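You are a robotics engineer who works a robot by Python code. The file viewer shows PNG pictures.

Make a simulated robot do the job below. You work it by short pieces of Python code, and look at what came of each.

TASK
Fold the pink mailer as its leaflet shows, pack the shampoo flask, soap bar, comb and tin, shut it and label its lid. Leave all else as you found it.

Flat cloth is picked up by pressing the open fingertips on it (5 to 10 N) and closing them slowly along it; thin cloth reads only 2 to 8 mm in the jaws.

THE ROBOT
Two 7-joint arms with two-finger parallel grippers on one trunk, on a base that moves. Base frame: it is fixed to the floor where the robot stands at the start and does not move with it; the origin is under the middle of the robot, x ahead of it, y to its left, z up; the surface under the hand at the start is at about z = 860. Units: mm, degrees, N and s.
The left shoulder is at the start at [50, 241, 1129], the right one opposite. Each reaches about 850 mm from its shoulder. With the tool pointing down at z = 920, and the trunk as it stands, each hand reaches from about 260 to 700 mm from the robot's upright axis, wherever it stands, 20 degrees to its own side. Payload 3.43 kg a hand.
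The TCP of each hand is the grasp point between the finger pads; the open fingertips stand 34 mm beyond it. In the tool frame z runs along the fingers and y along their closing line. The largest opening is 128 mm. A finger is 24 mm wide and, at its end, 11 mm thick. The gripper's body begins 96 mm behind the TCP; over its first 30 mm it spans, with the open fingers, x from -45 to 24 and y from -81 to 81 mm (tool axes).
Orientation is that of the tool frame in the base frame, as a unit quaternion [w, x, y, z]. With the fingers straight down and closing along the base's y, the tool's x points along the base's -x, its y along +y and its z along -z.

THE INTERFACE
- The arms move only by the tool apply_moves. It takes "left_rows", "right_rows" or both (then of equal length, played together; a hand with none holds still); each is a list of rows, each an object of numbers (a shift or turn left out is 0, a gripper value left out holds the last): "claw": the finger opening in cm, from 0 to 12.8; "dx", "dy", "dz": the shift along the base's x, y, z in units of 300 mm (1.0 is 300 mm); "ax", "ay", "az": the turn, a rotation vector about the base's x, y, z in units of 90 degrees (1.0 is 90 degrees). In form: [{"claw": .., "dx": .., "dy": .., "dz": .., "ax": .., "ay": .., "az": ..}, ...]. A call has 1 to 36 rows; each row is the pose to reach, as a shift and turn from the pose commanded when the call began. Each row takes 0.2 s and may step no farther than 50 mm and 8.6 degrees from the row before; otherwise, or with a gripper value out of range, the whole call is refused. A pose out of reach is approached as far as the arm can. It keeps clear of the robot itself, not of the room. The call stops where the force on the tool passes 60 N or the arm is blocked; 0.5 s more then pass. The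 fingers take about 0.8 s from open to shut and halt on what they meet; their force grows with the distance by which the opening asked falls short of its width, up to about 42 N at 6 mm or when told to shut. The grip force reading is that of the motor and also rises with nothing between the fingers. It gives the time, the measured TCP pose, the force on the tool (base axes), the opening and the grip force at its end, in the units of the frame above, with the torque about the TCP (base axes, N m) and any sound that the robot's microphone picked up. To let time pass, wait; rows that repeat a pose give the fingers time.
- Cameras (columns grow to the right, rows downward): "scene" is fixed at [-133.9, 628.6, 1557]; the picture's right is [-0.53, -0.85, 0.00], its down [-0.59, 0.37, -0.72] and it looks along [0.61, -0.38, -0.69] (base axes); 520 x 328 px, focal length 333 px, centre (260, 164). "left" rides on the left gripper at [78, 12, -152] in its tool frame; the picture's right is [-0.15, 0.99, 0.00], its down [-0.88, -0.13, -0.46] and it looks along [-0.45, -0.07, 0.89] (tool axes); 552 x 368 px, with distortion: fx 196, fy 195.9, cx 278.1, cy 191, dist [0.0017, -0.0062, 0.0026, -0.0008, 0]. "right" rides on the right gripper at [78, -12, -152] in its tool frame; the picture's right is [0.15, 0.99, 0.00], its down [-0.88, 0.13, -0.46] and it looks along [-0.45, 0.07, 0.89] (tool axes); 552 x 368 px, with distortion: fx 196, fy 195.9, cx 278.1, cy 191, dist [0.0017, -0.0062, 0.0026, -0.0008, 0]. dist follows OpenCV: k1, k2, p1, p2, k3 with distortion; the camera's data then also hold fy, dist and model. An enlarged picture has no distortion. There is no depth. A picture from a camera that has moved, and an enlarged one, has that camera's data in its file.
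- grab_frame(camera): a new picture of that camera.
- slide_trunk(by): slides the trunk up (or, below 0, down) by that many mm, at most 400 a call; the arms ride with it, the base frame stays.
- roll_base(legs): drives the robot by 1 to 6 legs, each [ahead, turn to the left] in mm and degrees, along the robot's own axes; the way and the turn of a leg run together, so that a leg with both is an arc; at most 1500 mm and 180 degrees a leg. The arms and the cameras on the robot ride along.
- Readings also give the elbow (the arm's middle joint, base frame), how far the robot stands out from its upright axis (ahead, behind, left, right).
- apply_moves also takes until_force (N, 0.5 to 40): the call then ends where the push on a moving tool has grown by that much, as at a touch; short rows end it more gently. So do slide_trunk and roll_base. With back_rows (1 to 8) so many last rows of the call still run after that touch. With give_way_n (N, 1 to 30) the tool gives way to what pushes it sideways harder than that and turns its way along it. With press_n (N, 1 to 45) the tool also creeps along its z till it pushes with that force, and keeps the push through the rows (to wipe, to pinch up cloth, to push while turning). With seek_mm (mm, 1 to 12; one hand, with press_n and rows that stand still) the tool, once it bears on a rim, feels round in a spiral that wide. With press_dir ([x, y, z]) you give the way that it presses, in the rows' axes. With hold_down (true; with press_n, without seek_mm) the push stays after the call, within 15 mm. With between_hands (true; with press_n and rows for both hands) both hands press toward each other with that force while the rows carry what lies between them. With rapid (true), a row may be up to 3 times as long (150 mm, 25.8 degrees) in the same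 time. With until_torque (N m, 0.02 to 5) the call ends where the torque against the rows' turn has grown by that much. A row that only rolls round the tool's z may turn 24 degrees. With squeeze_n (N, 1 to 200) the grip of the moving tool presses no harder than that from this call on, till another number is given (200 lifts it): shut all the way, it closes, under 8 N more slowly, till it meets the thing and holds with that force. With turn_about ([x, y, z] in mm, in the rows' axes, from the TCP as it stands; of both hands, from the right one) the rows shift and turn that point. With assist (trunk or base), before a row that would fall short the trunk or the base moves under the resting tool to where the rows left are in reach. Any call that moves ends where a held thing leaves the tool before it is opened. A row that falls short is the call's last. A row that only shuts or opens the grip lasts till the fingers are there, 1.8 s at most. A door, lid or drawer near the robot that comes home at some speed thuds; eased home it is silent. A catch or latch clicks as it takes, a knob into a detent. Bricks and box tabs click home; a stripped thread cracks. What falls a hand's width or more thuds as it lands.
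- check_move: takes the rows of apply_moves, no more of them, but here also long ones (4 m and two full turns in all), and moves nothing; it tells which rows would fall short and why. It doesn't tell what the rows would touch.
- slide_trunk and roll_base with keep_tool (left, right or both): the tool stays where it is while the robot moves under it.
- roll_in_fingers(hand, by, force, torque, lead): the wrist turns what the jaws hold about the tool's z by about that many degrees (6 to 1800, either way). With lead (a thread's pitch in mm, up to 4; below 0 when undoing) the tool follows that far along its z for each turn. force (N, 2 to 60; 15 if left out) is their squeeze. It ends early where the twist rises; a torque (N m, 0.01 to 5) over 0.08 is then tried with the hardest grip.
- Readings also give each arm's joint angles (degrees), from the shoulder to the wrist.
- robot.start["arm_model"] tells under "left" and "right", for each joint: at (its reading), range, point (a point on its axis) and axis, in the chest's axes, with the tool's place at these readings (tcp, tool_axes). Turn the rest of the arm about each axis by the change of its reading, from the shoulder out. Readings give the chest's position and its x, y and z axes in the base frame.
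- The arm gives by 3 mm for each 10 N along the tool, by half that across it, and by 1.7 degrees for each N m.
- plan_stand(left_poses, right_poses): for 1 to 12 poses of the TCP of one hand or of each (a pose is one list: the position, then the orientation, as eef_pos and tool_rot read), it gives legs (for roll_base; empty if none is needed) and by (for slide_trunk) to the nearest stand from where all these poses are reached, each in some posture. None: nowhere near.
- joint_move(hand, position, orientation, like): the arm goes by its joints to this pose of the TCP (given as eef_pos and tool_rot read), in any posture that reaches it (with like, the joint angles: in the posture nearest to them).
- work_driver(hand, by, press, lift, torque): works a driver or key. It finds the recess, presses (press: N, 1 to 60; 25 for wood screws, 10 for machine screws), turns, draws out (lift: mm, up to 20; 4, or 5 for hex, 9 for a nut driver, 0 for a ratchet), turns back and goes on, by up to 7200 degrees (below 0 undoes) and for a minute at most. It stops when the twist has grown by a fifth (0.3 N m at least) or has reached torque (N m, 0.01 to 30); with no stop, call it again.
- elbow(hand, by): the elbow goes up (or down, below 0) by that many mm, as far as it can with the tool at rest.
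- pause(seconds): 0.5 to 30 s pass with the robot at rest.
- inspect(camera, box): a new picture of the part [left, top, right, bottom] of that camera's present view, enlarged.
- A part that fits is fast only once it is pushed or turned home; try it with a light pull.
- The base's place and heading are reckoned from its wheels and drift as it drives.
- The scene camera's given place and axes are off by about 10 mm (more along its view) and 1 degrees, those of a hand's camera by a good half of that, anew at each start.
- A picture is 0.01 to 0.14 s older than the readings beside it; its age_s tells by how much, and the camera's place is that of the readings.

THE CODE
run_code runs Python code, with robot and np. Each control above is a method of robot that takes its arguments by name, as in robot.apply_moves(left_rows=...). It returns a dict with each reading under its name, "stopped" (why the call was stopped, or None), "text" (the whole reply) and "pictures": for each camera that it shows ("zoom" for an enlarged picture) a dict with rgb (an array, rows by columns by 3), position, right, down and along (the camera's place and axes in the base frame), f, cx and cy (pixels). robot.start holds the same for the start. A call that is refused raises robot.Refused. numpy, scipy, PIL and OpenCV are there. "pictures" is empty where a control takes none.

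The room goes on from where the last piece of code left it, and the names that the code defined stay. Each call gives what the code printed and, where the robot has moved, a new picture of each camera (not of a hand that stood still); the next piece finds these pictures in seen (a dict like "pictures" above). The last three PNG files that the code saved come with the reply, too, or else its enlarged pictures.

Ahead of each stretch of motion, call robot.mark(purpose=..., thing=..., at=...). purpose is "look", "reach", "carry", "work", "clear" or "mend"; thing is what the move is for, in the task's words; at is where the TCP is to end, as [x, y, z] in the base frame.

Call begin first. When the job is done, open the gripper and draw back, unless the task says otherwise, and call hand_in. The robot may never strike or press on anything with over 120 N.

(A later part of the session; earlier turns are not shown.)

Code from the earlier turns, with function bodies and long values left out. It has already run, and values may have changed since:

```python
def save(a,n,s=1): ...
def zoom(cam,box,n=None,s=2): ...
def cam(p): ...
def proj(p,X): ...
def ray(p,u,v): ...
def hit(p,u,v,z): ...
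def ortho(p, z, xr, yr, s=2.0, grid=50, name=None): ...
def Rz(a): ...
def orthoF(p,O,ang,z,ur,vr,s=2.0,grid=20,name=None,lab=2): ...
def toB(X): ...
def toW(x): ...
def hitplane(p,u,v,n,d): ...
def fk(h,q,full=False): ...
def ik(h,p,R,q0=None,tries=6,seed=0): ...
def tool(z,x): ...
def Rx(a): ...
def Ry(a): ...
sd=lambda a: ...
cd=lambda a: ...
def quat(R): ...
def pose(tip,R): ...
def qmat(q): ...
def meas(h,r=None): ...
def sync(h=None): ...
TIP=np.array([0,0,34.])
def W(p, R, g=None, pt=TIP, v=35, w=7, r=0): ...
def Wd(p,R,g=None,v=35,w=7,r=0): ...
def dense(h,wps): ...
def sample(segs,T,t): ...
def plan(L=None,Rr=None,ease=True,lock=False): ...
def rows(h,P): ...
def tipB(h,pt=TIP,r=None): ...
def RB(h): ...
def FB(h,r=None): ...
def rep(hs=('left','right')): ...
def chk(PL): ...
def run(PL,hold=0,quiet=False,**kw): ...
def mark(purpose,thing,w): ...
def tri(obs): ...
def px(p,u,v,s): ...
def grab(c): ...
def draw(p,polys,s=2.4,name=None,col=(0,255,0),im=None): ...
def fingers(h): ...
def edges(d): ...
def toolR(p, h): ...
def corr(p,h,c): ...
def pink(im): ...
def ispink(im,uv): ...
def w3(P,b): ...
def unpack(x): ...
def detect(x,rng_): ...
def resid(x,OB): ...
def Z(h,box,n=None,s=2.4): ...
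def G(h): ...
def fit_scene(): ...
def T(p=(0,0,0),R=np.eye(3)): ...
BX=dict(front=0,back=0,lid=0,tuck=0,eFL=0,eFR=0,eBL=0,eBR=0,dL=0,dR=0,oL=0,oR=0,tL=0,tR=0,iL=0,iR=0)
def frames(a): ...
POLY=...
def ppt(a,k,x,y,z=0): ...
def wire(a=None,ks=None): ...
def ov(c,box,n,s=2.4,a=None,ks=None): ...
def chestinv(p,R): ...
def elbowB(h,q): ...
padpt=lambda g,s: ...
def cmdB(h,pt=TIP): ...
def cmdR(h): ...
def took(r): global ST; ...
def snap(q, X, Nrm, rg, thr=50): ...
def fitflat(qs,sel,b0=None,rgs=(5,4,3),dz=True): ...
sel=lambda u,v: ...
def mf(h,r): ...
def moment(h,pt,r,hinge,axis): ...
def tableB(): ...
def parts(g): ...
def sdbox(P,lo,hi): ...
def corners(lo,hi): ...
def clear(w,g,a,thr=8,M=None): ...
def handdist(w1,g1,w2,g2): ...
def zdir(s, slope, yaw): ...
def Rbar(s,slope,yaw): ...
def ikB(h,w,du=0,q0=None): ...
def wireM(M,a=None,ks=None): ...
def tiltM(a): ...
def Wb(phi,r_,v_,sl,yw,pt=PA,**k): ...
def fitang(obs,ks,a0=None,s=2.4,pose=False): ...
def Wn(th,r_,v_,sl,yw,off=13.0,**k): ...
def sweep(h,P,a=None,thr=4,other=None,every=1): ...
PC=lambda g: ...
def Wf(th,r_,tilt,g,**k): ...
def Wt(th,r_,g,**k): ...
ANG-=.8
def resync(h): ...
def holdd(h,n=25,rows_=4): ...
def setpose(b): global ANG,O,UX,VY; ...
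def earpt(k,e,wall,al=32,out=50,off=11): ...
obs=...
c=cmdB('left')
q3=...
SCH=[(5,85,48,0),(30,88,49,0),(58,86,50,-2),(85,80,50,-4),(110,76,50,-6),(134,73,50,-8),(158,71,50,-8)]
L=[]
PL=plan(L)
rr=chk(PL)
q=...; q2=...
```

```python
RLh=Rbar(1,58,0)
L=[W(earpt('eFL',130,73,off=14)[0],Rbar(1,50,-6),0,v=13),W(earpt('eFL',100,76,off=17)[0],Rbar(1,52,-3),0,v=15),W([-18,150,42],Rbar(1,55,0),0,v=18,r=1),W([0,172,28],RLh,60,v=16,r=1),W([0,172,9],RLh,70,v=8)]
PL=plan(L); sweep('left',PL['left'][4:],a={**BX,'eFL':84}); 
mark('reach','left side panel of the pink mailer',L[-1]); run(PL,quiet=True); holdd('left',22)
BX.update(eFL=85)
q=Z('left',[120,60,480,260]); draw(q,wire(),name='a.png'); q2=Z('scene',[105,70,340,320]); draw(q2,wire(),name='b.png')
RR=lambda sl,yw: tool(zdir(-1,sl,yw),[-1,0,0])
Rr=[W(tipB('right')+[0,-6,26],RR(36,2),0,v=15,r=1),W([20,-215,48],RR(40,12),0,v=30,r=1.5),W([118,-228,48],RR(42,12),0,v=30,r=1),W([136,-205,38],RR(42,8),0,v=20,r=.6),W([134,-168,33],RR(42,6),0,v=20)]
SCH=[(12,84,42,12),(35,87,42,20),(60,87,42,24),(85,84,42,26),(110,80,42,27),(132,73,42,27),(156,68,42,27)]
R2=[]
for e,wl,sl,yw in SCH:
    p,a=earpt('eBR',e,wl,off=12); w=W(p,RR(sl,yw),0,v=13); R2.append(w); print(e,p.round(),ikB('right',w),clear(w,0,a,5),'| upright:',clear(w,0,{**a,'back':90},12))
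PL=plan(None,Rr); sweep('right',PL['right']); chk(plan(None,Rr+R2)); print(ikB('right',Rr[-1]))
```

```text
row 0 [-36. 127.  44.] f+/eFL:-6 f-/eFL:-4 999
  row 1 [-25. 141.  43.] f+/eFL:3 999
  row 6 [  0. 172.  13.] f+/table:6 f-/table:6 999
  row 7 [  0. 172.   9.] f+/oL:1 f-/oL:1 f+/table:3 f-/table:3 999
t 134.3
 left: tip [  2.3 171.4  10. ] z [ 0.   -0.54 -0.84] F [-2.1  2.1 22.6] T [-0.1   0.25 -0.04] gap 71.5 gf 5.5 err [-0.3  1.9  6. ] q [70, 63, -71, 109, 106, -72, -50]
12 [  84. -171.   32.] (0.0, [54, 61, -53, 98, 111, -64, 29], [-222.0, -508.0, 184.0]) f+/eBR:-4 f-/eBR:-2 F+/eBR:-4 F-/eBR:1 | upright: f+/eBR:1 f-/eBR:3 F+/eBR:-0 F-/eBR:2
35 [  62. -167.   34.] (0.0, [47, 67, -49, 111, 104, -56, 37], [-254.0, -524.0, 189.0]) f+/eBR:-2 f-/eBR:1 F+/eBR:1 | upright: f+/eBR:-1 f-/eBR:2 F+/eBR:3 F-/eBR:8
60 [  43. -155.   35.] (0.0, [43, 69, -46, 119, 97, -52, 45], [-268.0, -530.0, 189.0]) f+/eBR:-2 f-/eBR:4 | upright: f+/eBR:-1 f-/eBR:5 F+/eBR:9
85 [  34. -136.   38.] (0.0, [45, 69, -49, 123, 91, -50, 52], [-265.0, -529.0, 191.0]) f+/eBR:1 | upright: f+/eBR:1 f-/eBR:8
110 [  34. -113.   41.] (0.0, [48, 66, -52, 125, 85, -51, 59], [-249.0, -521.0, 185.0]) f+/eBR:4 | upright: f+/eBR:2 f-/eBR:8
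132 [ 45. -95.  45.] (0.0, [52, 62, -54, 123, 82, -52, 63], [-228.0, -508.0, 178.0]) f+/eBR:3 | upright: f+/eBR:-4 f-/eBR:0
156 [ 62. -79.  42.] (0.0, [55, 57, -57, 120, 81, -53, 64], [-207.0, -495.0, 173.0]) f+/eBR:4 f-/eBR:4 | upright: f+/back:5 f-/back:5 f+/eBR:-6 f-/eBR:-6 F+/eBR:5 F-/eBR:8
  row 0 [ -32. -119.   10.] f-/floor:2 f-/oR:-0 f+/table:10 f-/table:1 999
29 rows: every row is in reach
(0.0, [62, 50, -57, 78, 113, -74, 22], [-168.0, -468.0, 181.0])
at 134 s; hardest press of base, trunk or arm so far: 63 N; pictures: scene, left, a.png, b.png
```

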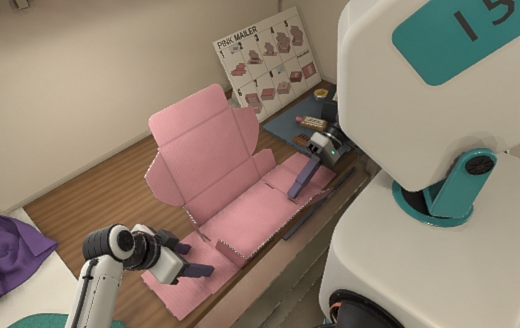

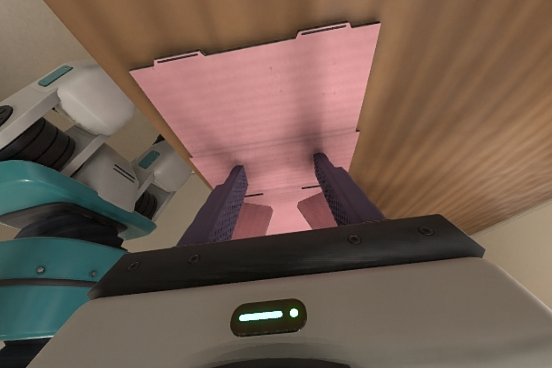

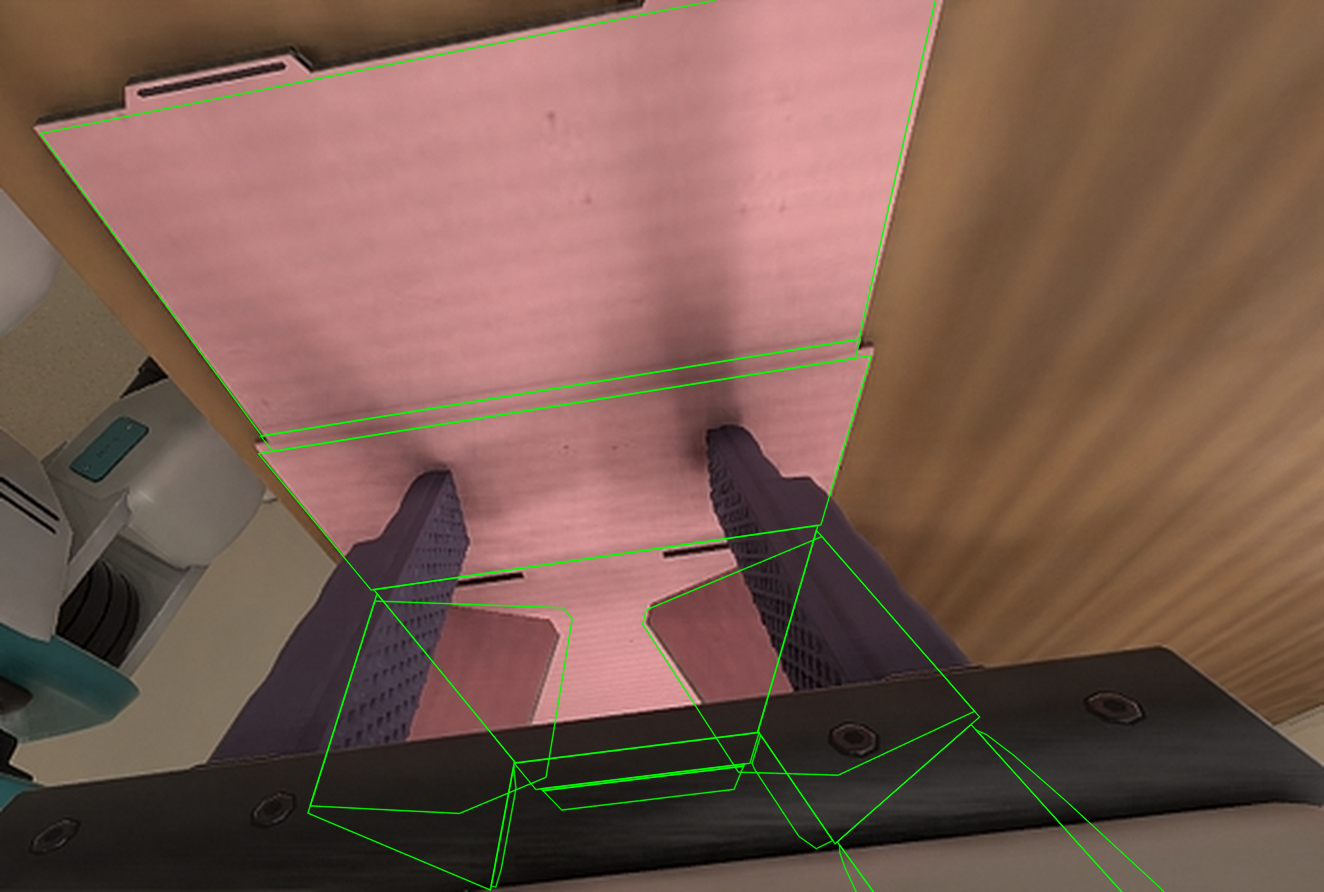

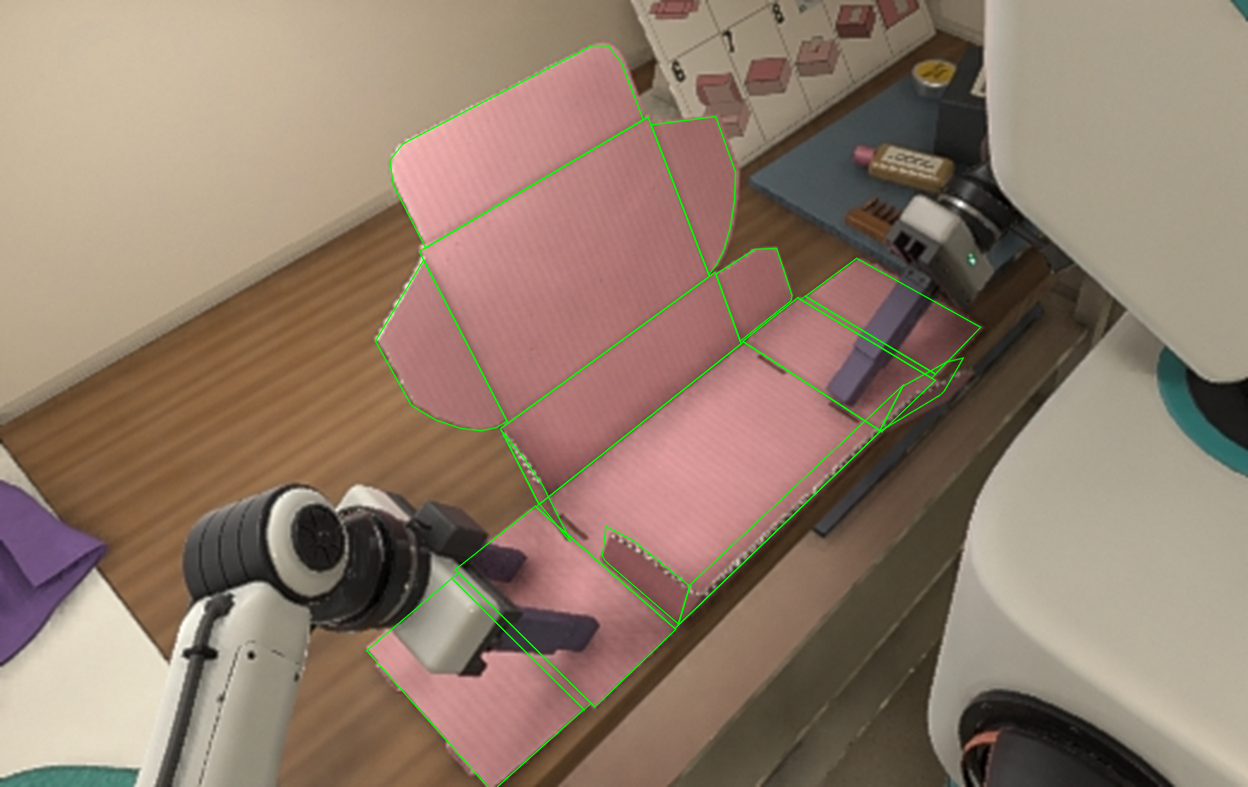

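```python
import inspect as _i
import dis
q=Z('scene',[105,70,340,320]); draw(q,wire()+fingers('left')+fingers('right'),name='a.png')
qr=G('right'); draw(qr,wire(),name='b.png')
ql=G('left'); draw(ql,wire(),name='c.png')
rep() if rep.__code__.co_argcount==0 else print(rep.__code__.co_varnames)
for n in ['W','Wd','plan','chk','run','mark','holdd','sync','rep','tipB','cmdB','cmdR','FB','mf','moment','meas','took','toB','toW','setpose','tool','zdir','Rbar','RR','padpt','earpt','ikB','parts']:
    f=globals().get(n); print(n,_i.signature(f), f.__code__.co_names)
print(parts(0)); print(POLY)
```

```text
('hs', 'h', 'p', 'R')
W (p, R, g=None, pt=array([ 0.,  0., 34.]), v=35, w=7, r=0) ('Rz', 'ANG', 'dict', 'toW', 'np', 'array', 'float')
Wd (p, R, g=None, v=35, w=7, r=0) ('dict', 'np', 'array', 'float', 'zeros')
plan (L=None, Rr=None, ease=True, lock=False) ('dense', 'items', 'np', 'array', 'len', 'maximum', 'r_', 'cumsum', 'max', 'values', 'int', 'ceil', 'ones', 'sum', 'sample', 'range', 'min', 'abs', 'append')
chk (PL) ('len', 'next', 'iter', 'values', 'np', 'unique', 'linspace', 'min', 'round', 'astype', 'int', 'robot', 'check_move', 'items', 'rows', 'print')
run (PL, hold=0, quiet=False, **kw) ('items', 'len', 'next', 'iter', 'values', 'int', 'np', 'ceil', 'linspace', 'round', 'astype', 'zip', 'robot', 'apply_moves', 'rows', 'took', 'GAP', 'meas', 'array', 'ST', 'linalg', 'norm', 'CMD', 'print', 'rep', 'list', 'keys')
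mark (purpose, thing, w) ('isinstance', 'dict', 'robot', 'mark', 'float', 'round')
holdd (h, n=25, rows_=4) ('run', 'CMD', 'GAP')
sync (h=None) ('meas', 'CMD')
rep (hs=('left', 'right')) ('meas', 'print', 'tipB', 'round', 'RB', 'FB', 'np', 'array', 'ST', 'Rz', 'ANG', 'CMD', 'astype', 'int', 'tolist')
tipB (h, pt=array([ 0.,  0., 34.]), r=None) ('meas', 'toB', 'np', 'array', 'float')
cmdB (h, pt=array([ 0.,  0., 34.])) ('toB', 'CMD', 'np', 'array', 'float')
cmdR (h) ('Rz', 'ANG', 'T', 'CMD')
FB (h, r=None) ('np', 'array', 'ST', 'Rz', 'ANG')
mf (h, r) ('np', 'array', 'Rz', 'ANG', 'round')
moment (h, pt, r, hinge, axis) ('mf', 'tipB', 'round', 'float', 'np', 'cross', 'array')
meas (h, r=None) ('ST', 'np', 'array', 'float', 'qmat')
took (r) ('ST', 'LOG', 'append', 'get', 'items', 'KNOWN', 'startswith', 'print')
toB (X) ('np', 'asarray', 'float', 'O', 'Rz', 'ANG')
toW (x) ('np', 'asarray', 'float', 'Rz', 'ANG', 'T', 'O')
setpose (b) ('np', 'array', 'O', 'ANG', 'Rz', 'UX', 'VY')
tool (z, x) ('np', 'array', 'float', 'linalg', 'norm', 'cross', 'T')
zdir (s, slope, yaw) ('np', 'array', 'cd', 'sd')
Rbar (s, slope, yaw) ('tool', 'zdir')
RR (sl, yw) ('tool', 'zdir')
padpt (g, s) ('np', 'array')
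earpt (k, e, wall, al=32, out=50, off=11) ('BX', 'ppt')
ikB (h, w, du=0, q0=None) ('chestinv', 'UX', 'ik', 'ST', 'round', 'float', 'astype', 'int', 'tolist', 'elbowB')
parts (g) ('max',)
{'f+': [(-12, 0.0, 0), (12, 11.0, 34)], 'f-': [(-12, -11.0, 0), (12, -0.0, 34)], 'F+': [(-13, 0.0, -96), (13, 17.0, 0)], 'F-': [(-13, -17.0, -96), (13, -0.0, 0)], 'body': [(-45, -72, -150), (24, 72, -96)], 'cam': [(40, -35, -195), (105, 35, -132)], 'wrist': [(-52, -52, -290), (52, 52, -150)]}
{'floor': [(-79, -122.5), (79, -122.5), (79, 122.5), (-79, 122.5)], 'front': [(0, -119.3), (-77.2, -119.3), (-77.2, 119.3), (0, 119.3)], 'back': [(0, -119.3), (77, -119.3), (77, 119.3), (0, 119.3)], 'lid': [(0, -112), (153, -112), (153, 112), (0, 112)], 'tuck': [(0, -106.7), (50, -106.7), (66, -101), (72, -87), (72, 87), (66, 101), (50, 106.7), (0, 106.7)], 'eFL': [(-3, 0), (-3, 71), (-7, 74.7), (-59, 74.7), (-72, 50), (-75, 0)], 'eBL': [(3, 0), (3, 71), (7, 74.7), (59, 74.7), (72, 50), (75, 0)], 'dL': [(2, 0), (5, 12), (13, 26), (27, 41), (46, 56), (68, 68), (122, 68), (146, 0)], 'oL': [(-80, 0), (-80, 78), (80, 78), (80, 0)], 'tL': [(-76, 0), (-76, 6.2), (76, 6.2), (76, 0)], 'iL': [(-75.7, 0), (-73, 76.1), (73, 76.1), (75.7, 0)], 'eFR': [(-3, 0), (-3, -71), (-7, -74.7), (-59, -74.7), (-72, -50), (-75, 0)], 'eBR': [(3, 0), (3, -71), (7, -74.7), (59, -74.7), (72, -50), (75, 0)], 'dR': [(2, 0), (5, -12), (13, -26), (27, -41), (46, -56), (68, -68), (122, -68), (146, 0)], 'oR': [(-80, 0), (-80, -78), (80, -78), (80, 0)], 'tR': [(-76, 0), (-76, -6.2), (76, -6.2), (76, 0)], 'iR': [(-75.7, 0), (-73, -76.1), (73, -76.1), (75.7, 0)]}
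at 134 s; hardest press of base, trunk or arm so far: 63 N; pictures: a.png, b.png, c.png
```

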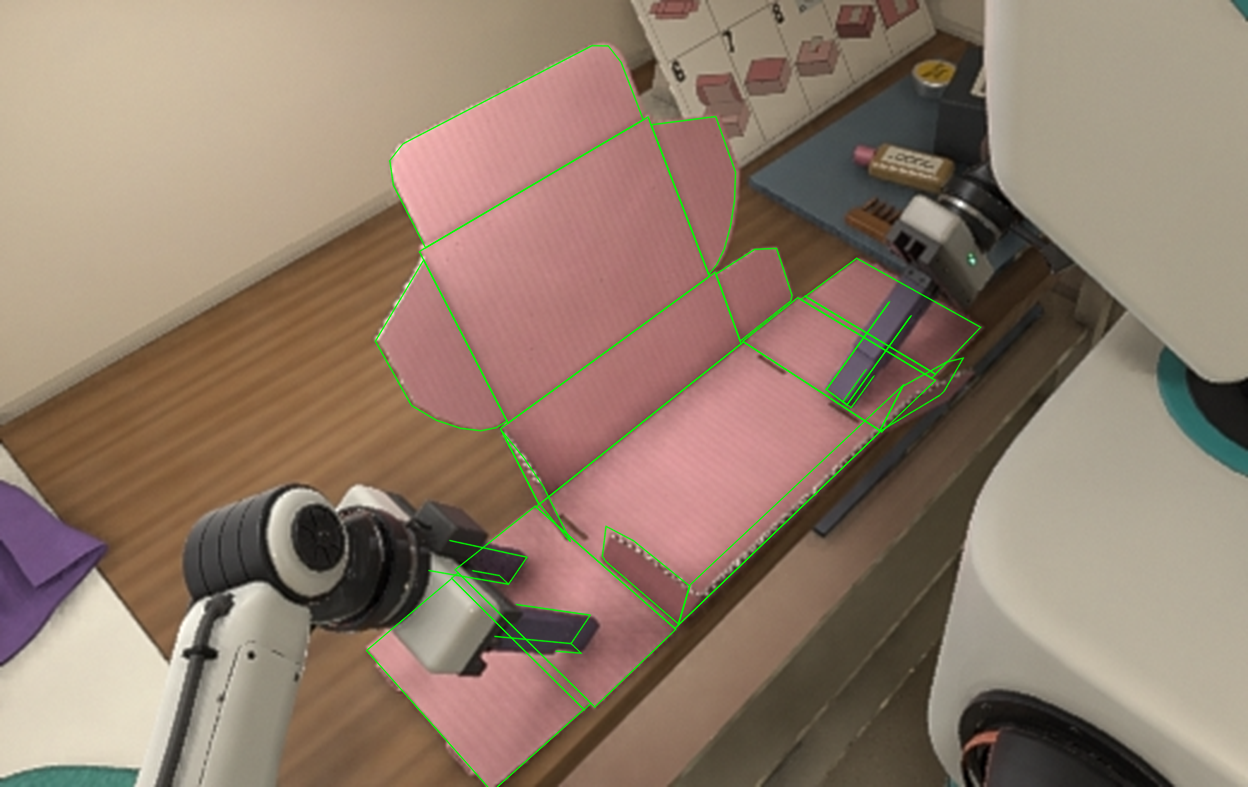

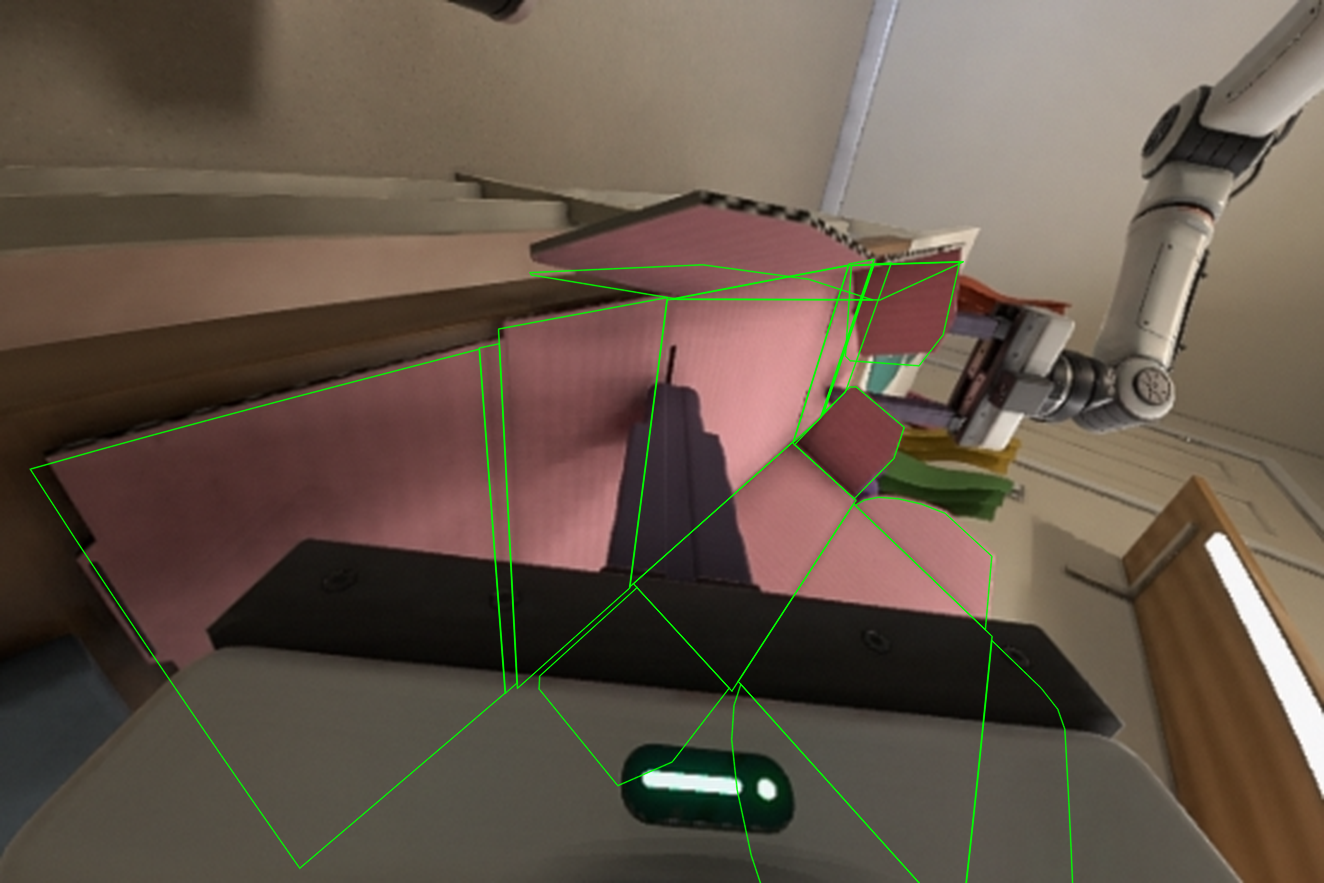

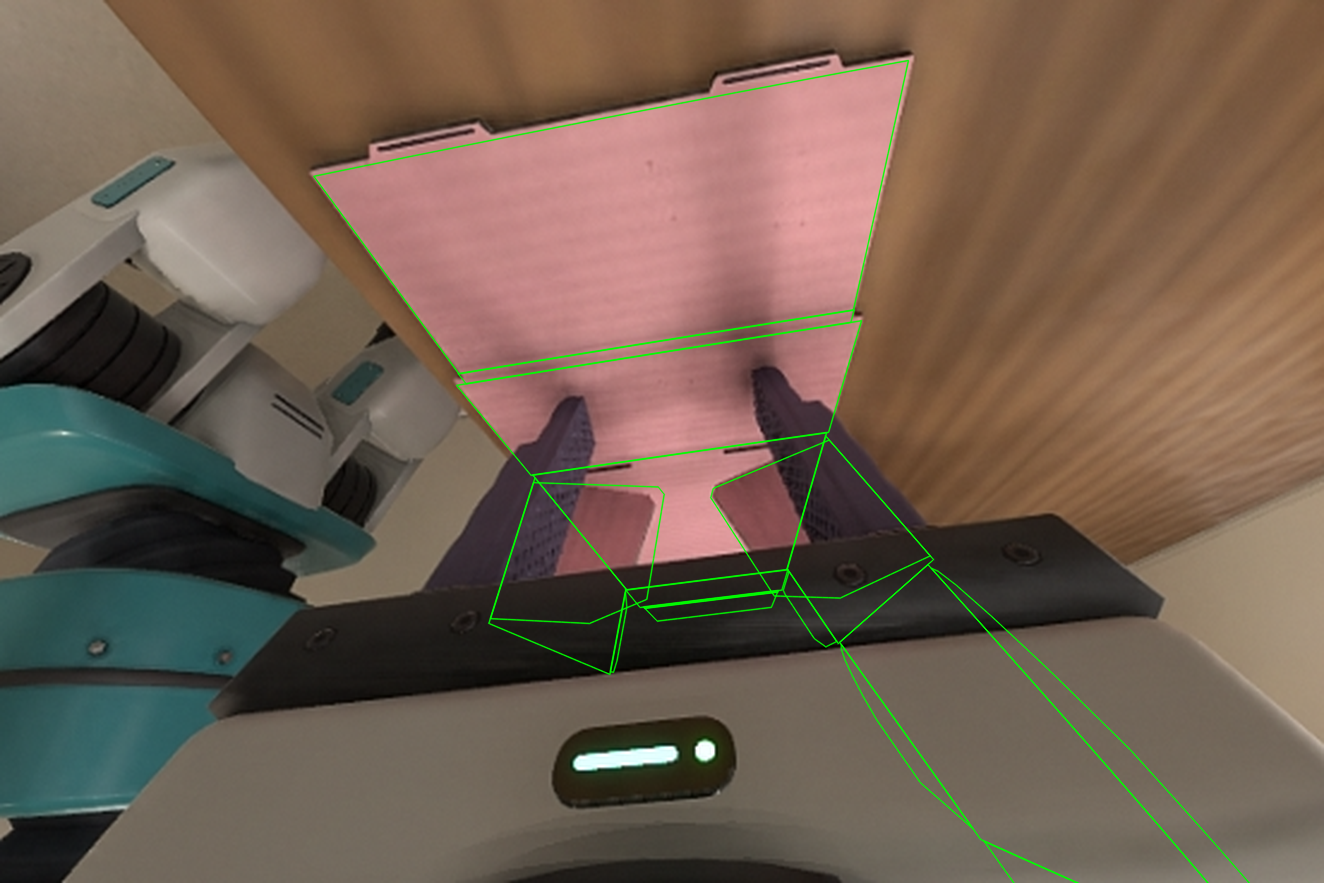

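```python
a=fitang([(qr,700,196,'front',-77.2,-119.3),(qr,534,255,'eFR',-3,-73),(q,697,597,'front',-77.2,119.3),(q,607,532,'eFL',-59,74.7)],['front','eFR','eFL'])
BX.update(a)
draw(qr,wire(),name='b.png'); draw(q,wire(),name='a.png')
P1=plan(None,Rr); chk(P1); sweep('right',P1['right'],other='left')
for w in Rr+R2: print(toB(w['p']+w['R']@TIP).round(), (Rz(ANG).T@w['R'])[:,2].round(2),(Rz(ANG).T@w['R'])[:,0].round(2))
rep()
```

```text
{'front': 60.6, 'eFR': -14.0, 'eFL': 79.4}  [62.6  6.6 12.7 10.6]
14 rows: every row is in reach
  row 0 [ -32. -119.   10.] f-/floor:2 f-/oR:-0 f+/table:10 f-/table:1 274
[ -32. -127.   35.] [ 0.03  0.81 -0.59] [-1.    0.02 -0.02]
[  20. -215.   48.] [ 0.16  0.75 -0.64] [-0.99  0.12 -0.1 ]
[ 118. -228.   48.] [ 0.15  0.73 -0.67] [-0.99  0.11 -0.1 ]
[ 136. -205.   38.] [ 0.1   0.74 -0.67] [-0.99  0.08 -0.07]
[ 134. -168.   33.] [ 0.08  0.74 -0.67] [-1.    0.06 -0.05]
[  84. -171.   32.] [ 0.15  0.73 -0.67] [-0.99  0.11 -0.1 ]
[  62. -167.   34.] [ 0.25  0.7  -0.67] [-0.97  0.18 -0.18]
[  43. -155.   35.] [ 0.3   0.68 -0.67] [-0.95  0.22 -0.21]
[  34. -136.   38.] [ 0.33  0.67 -0.67] [-0.95  0.23 -0.23]
[  34. -113.   41.] [ 0.34  0.66 -0.67] [-0.94  0.24 -0.24]
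[ 45. -95.  45.] [ 0.34  0.66 -0.67] [-0.94  0.24 -0.24]
[ 62. -79.  42.] [ 0.34  0.66 -0.67] [-0.94  0.24 -0.24]
 left: tip [  2.3 171.4  10. ] z [ 0.   -0.54 -0.84] F [-2.1  2.1 22.6] T [-0.1   0.25 -0.04] gap 71.5 gf 5.5 err [-0.3  1.9  6. ] q [70, 63, -71, 109, 106, -72, -50]
 right: tip [ -31.5 -121.3    9.2] z [ 0.05  0.82 -0.57] F [-0.4 -0.4 22.3] T [ 0.42 -0.01  0.07] gap 0.0 gf 32.4 err [ 0.6 -4.6  5.1] q [52, 73, -68, 118, 123, -47, 23]
at 134 s; hardest press of base, trunk or arm so far: 63 N; pictures: scene, b.png, a.png
```

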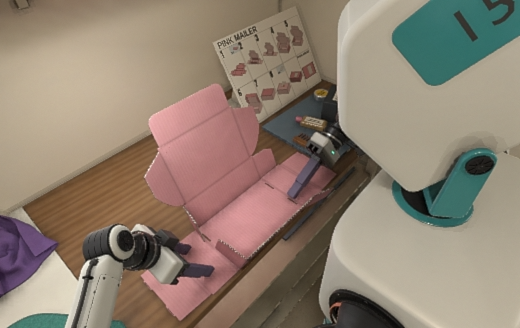

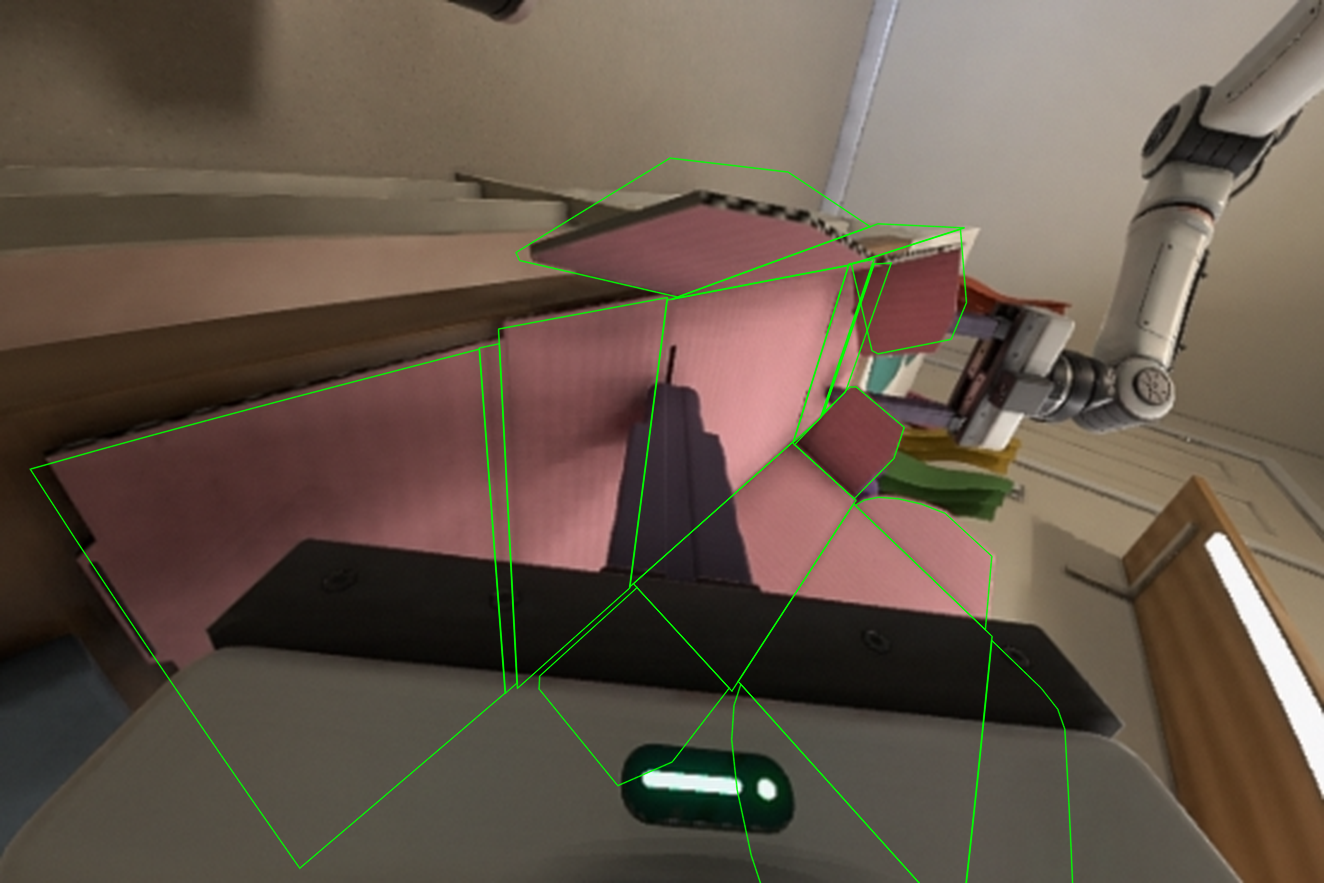

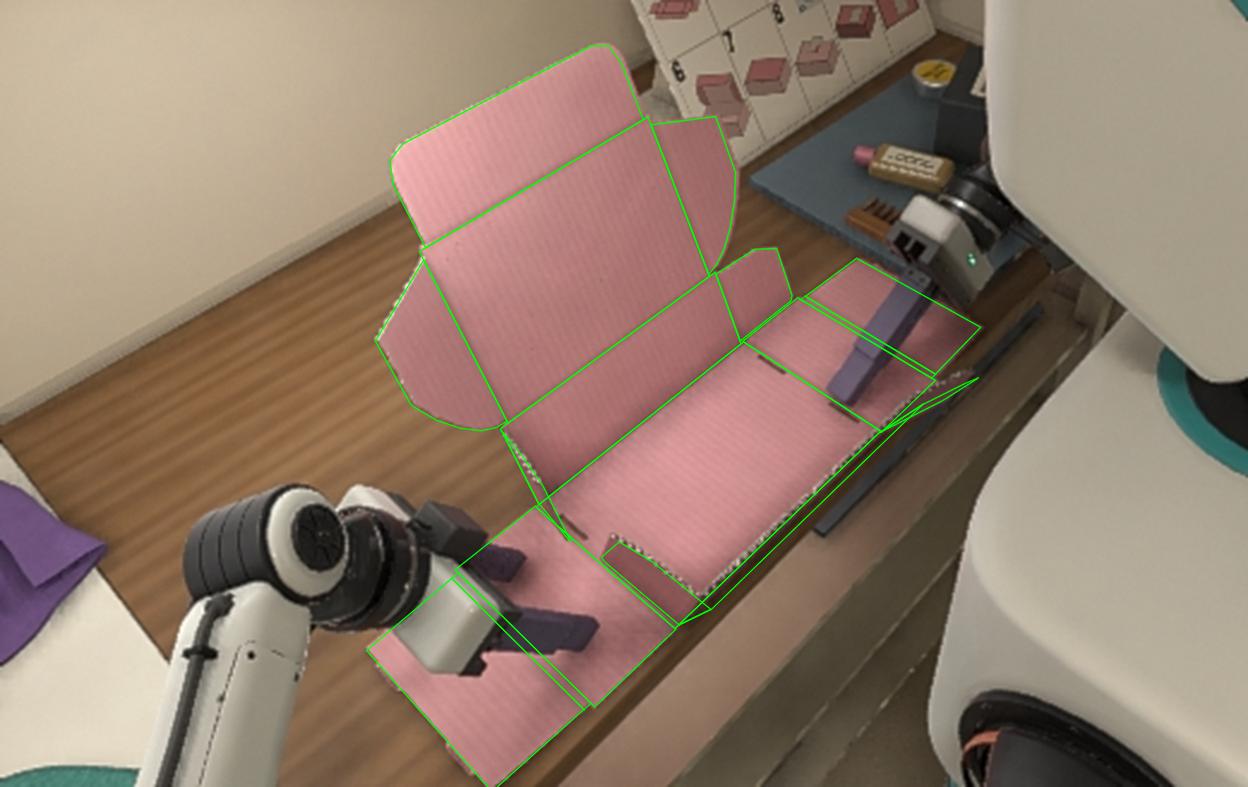

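```python
BX.update(front=72,eFR=-11,eFL=85)
a=fitang([(qr,700,196,'eFR',-59,-74.7),(qr,534,255,'eFR',-3,-73),(qr,873,260,'front',-77.2,-119.3),(q,697,597,'front',-77.2,119.3),(q,610,532,'eFL',-59,74.7)],['front','eFR','eFL'])
BX.update(a)
mark('reach','right rear ear of the pink mailer',Rr[-1])
r=run(plan(None,Rr))
q=Z('scene',[105,70,340,320]); draw(q,wire()+fingers('right'),name='a.png')
qr=G('right'); draw(qr,wire(),name='b.png')
```

```text
{'front': 69.1, 'eFR': -14.6, 'eFL': 82.0}  [2.1 4.6 3.3 2.4 0.4]
t 138.3
 right: tip [ 132.7 -173.    27.7] z [ 0.08  0.74 -0.67] F [-0.7  0.1  0.2] T [0.03 0.   0.01] gap 0.0 gf 32.5 err [-1.5 -5.  -5.3] q [65, 52, -64, 79, 117, -70, 20]
at 138 s; hardest press of base, trunk or arm so far: 63 N; pictures: scene, right, a.png, b.png
```

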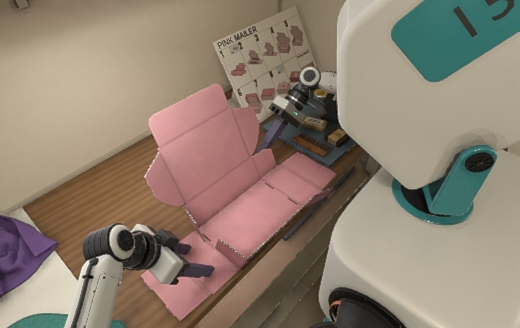

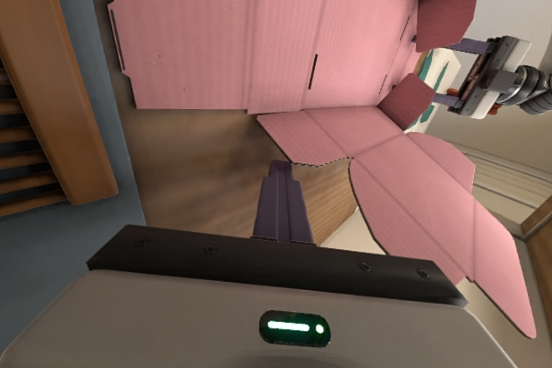

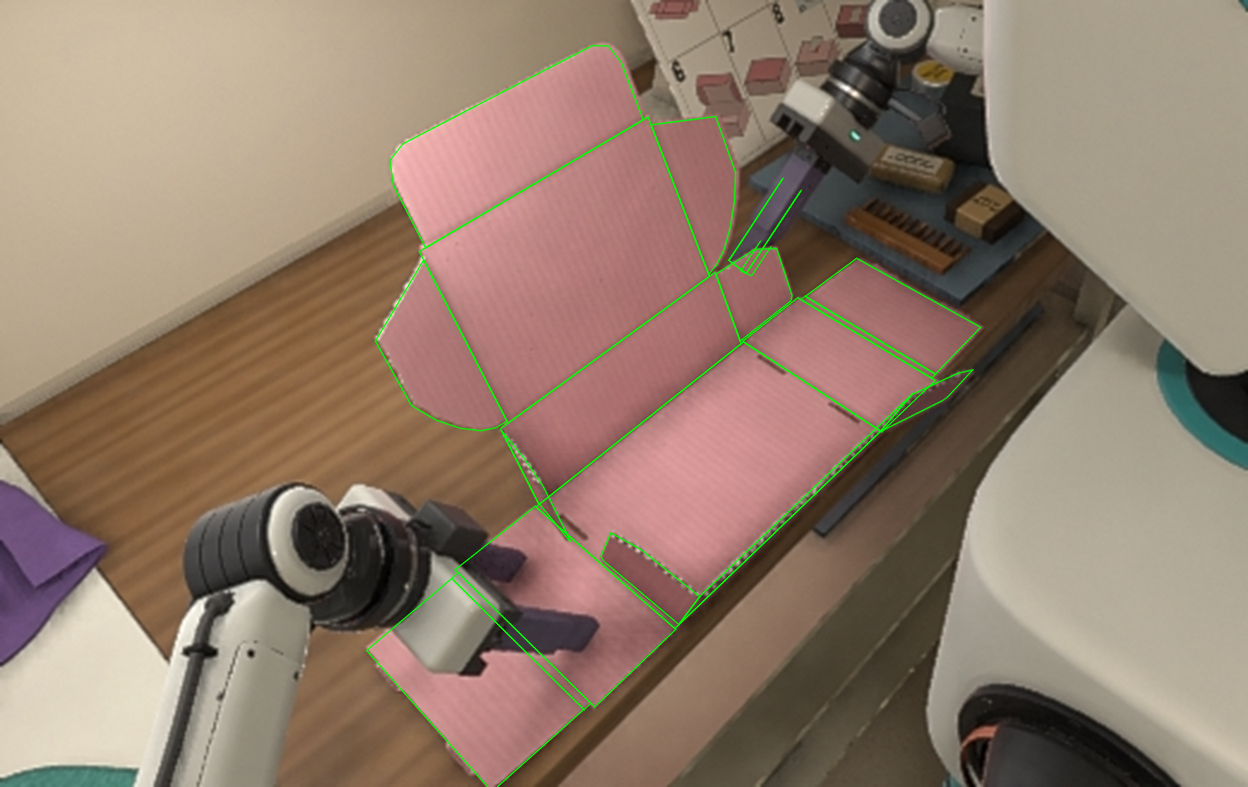

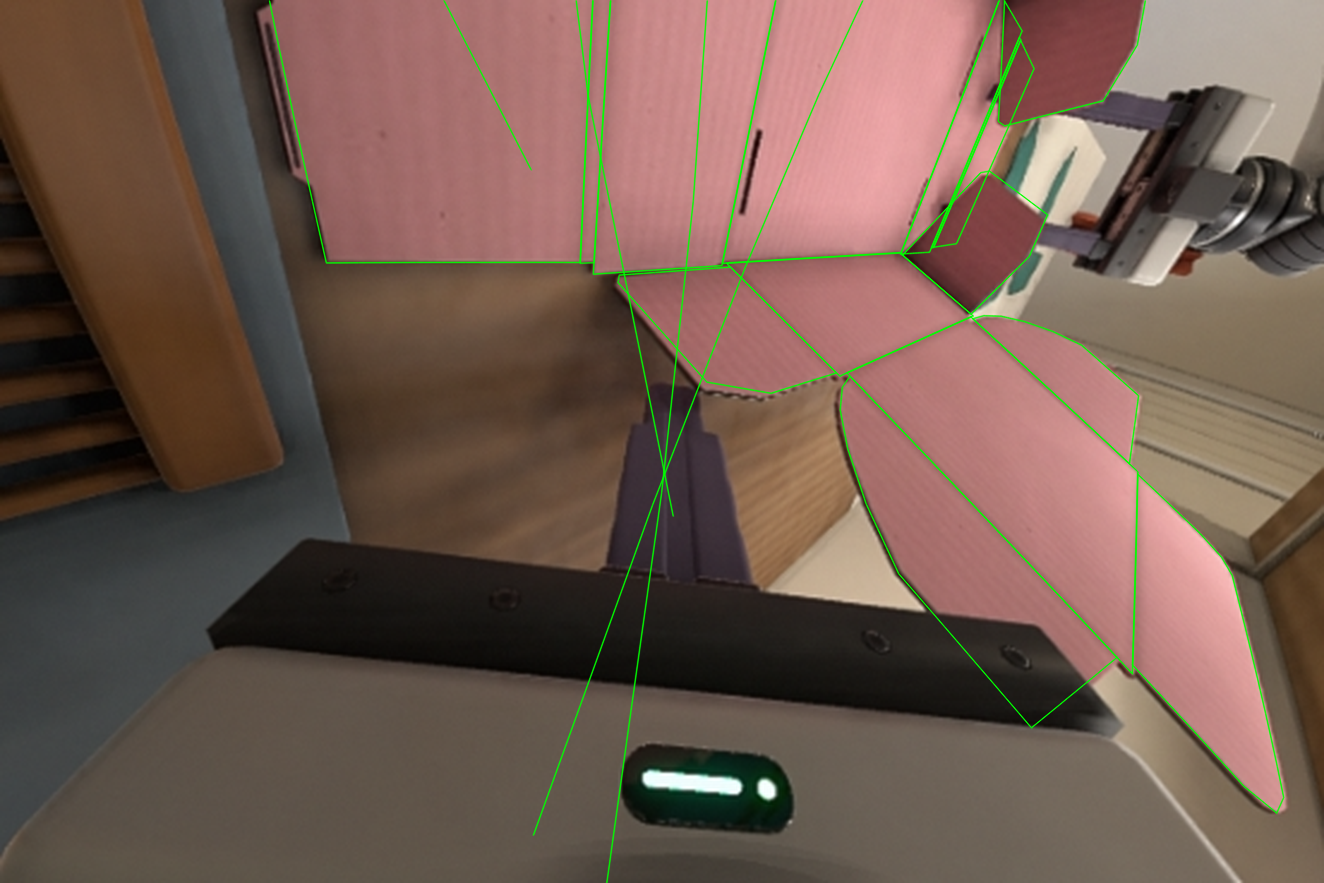

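```python
sync('right')
P2=plan(None,R2); chk(P2)
mark('work','right rear ear of the pink mailer',R2[-1])
r=run(P2)
rep(('left',))
q=Z('scene',[105,70,340,320]); draw(q,wire(dict(BX,eBR=156))+fingers('right'),name='a.png')
qr=G('right'); draw(qr,wire(dict(BX,eBR=156)),name='b.png')
ql=G('left')
```

```text
16 rows: every row is in reach
t 141.9
 right: tip [ 62.9 -77.4  41. ] z [ 0.33  0.66 -0.67] F [ 0.2 -0.3  0.9] T [ 0.02  0.02 -0.05] gap 0.0 gf 32.5 err [ 1.1  1.  -1.1] q [65, 60, -70, 120, 84, -46, 64]
 left: tip [  2.3 171.   10. ] z [-0.   -0.53 -0.85] F [-2.7  2.6 21.6] T [-0.1   0.29 -0.11] gap 71.4 gf 4.9 err [-0.2  1.5  6. ] q [70, 63, -71, 109, 106, -72, -50]
at 142 s; hardest press of base, trunk or arm so far: 63 N; pictures: scene, right, a.png, b.png
```

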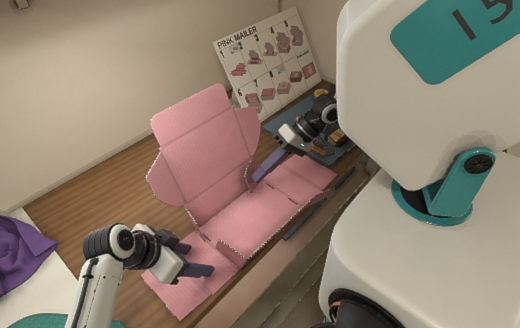

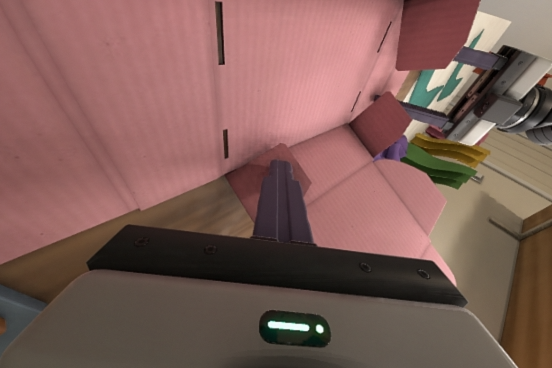

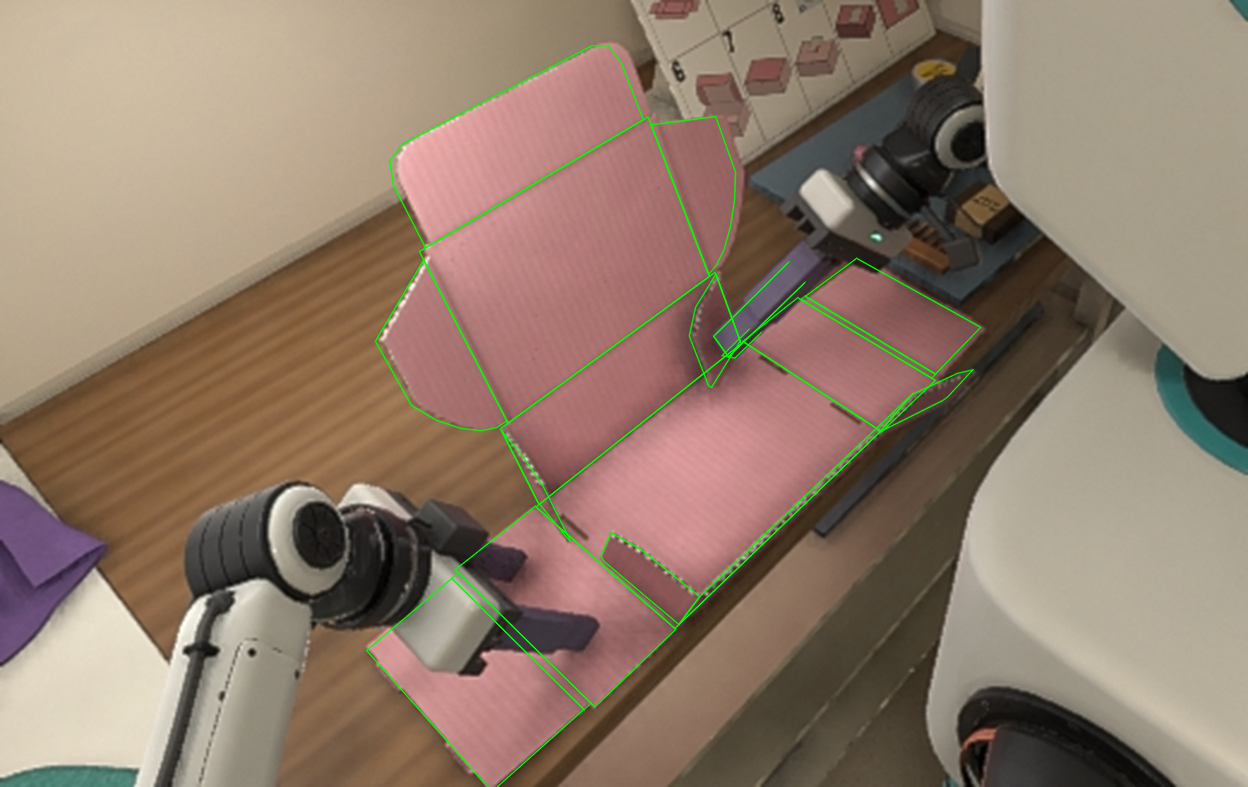

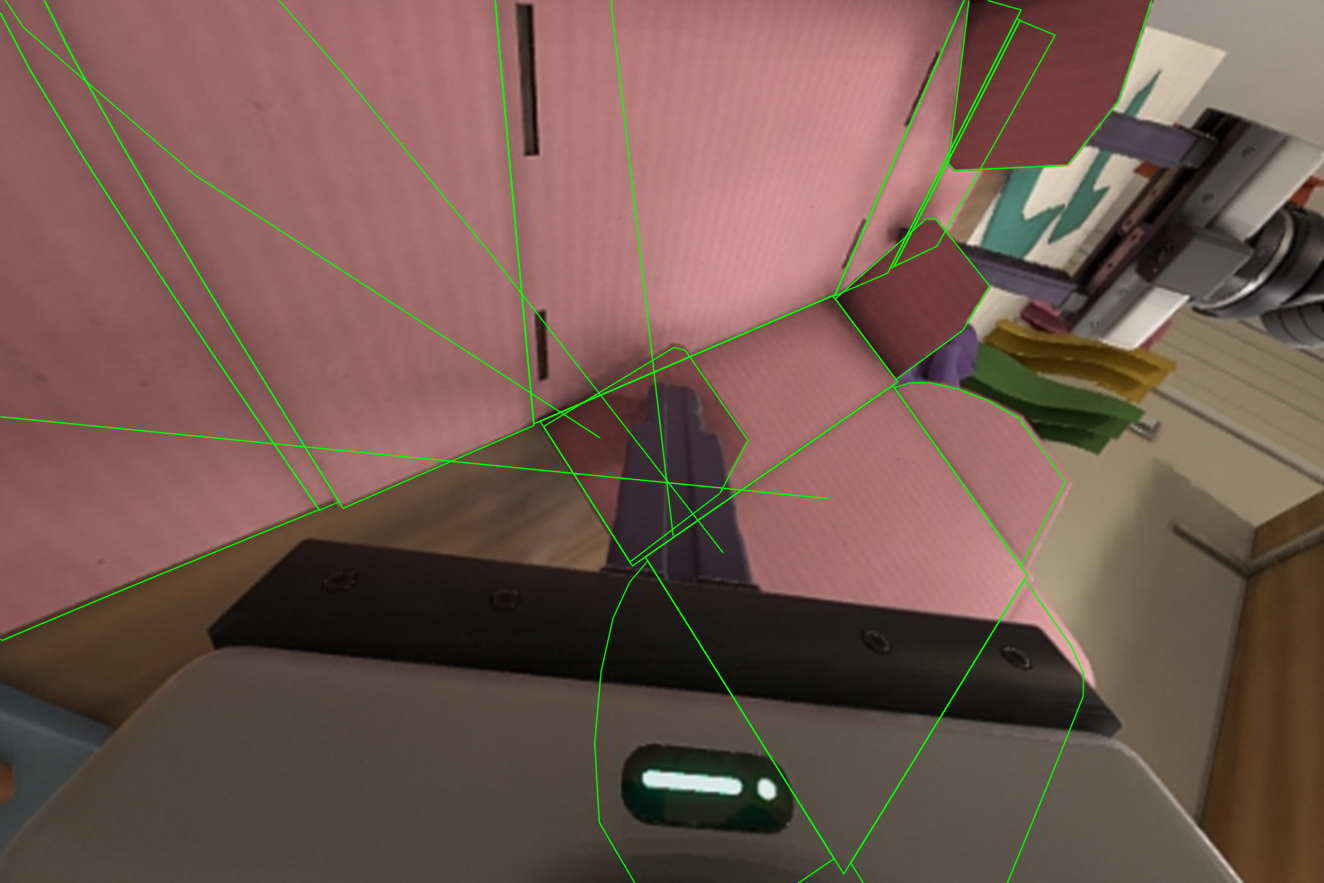

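```python
BX['eBR']=83
Rr=[W((45,-97,44),RR(42,24),0,v=22,r=.6),W((27,-125,44),RR(42,18),0,v=25,r=1),W((8,-170,48),RR(42,10),0,v=30,r=1.2),W((-60,-222,50),RR(42,3),0,v=30,r=1.2),W((-135,-225,46),RR(44,0),0,v=30,r=1),W((-152,-198,38),RR(45,0),0,v=22,r=.6),W((-146,-168,33),RR(46,0),0,v=20)]
P1=plan(None,Rr); chk(P1); sweep('right',P1['right'],thr=6,other='left')
sch=[(-5,74,0),(15,84,0),(38,87,-2),(60,85,-5),(85,80,-8),(110,76,-10),(134,72,-12),(158,69,-12)]
R2=[]
for e,wl,yw in sch:
    p=earpt('eFR',e,wl); w=W(p,RR(46,yw),0,v=13); R2.append(w)
    print(e,wl,p.round(),clear(w,0,dict(BX,eFR=e,front=wl),5),ikB('right',w))
print(earpt('eFR',-14.6,69).round())
```

```text
14 rows: every row is in reach
  row 0 [ 55. -86.  43.] f-/eBR:5 F+/eBR:-1 F-/eBR:-9 239
  row 1 [  41. -104.   44.] f+/eBR:-2 f-/eBR:-6 F+/eBR:-9 F-/eBR:-2 256
  row 2 [  28. -125.   44.] f+/eBR:-6 f-/eBR:-3 279
Traceback (most recent call last):
  File "code79", line 7, in <module>
    p=earpt('eFR',e,wl); w=W(p,RR(46,yw),0,v=13); R2.append(w)
                           ~^^^^^^^^^^^^^^^^^^^^
  File "code9", line 12, in W
    Rw=Rz(ANG)@R; return dict(p=toW(p)-Rw@np.array(pt,float),R=Rw,g=g,pt=np.array(pt,float),v=v,w=w,r=r)
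                                ~~~^^^
  File "code7", line 6, in toW
    def toW(x): return np.asarray(x,float)@Rz(ANG).T+O
                       ~~~~~~~~~~^^^^^^^^^
ValueError: setting an array element with a sequence. The requested array has an inhomogeneous shape after 1 dimensions. The detected shape was (2,) + inhomogeneous part.
at 142 s; hardest press of base, trunk or arm so far: 63 N; pictures: scene
```

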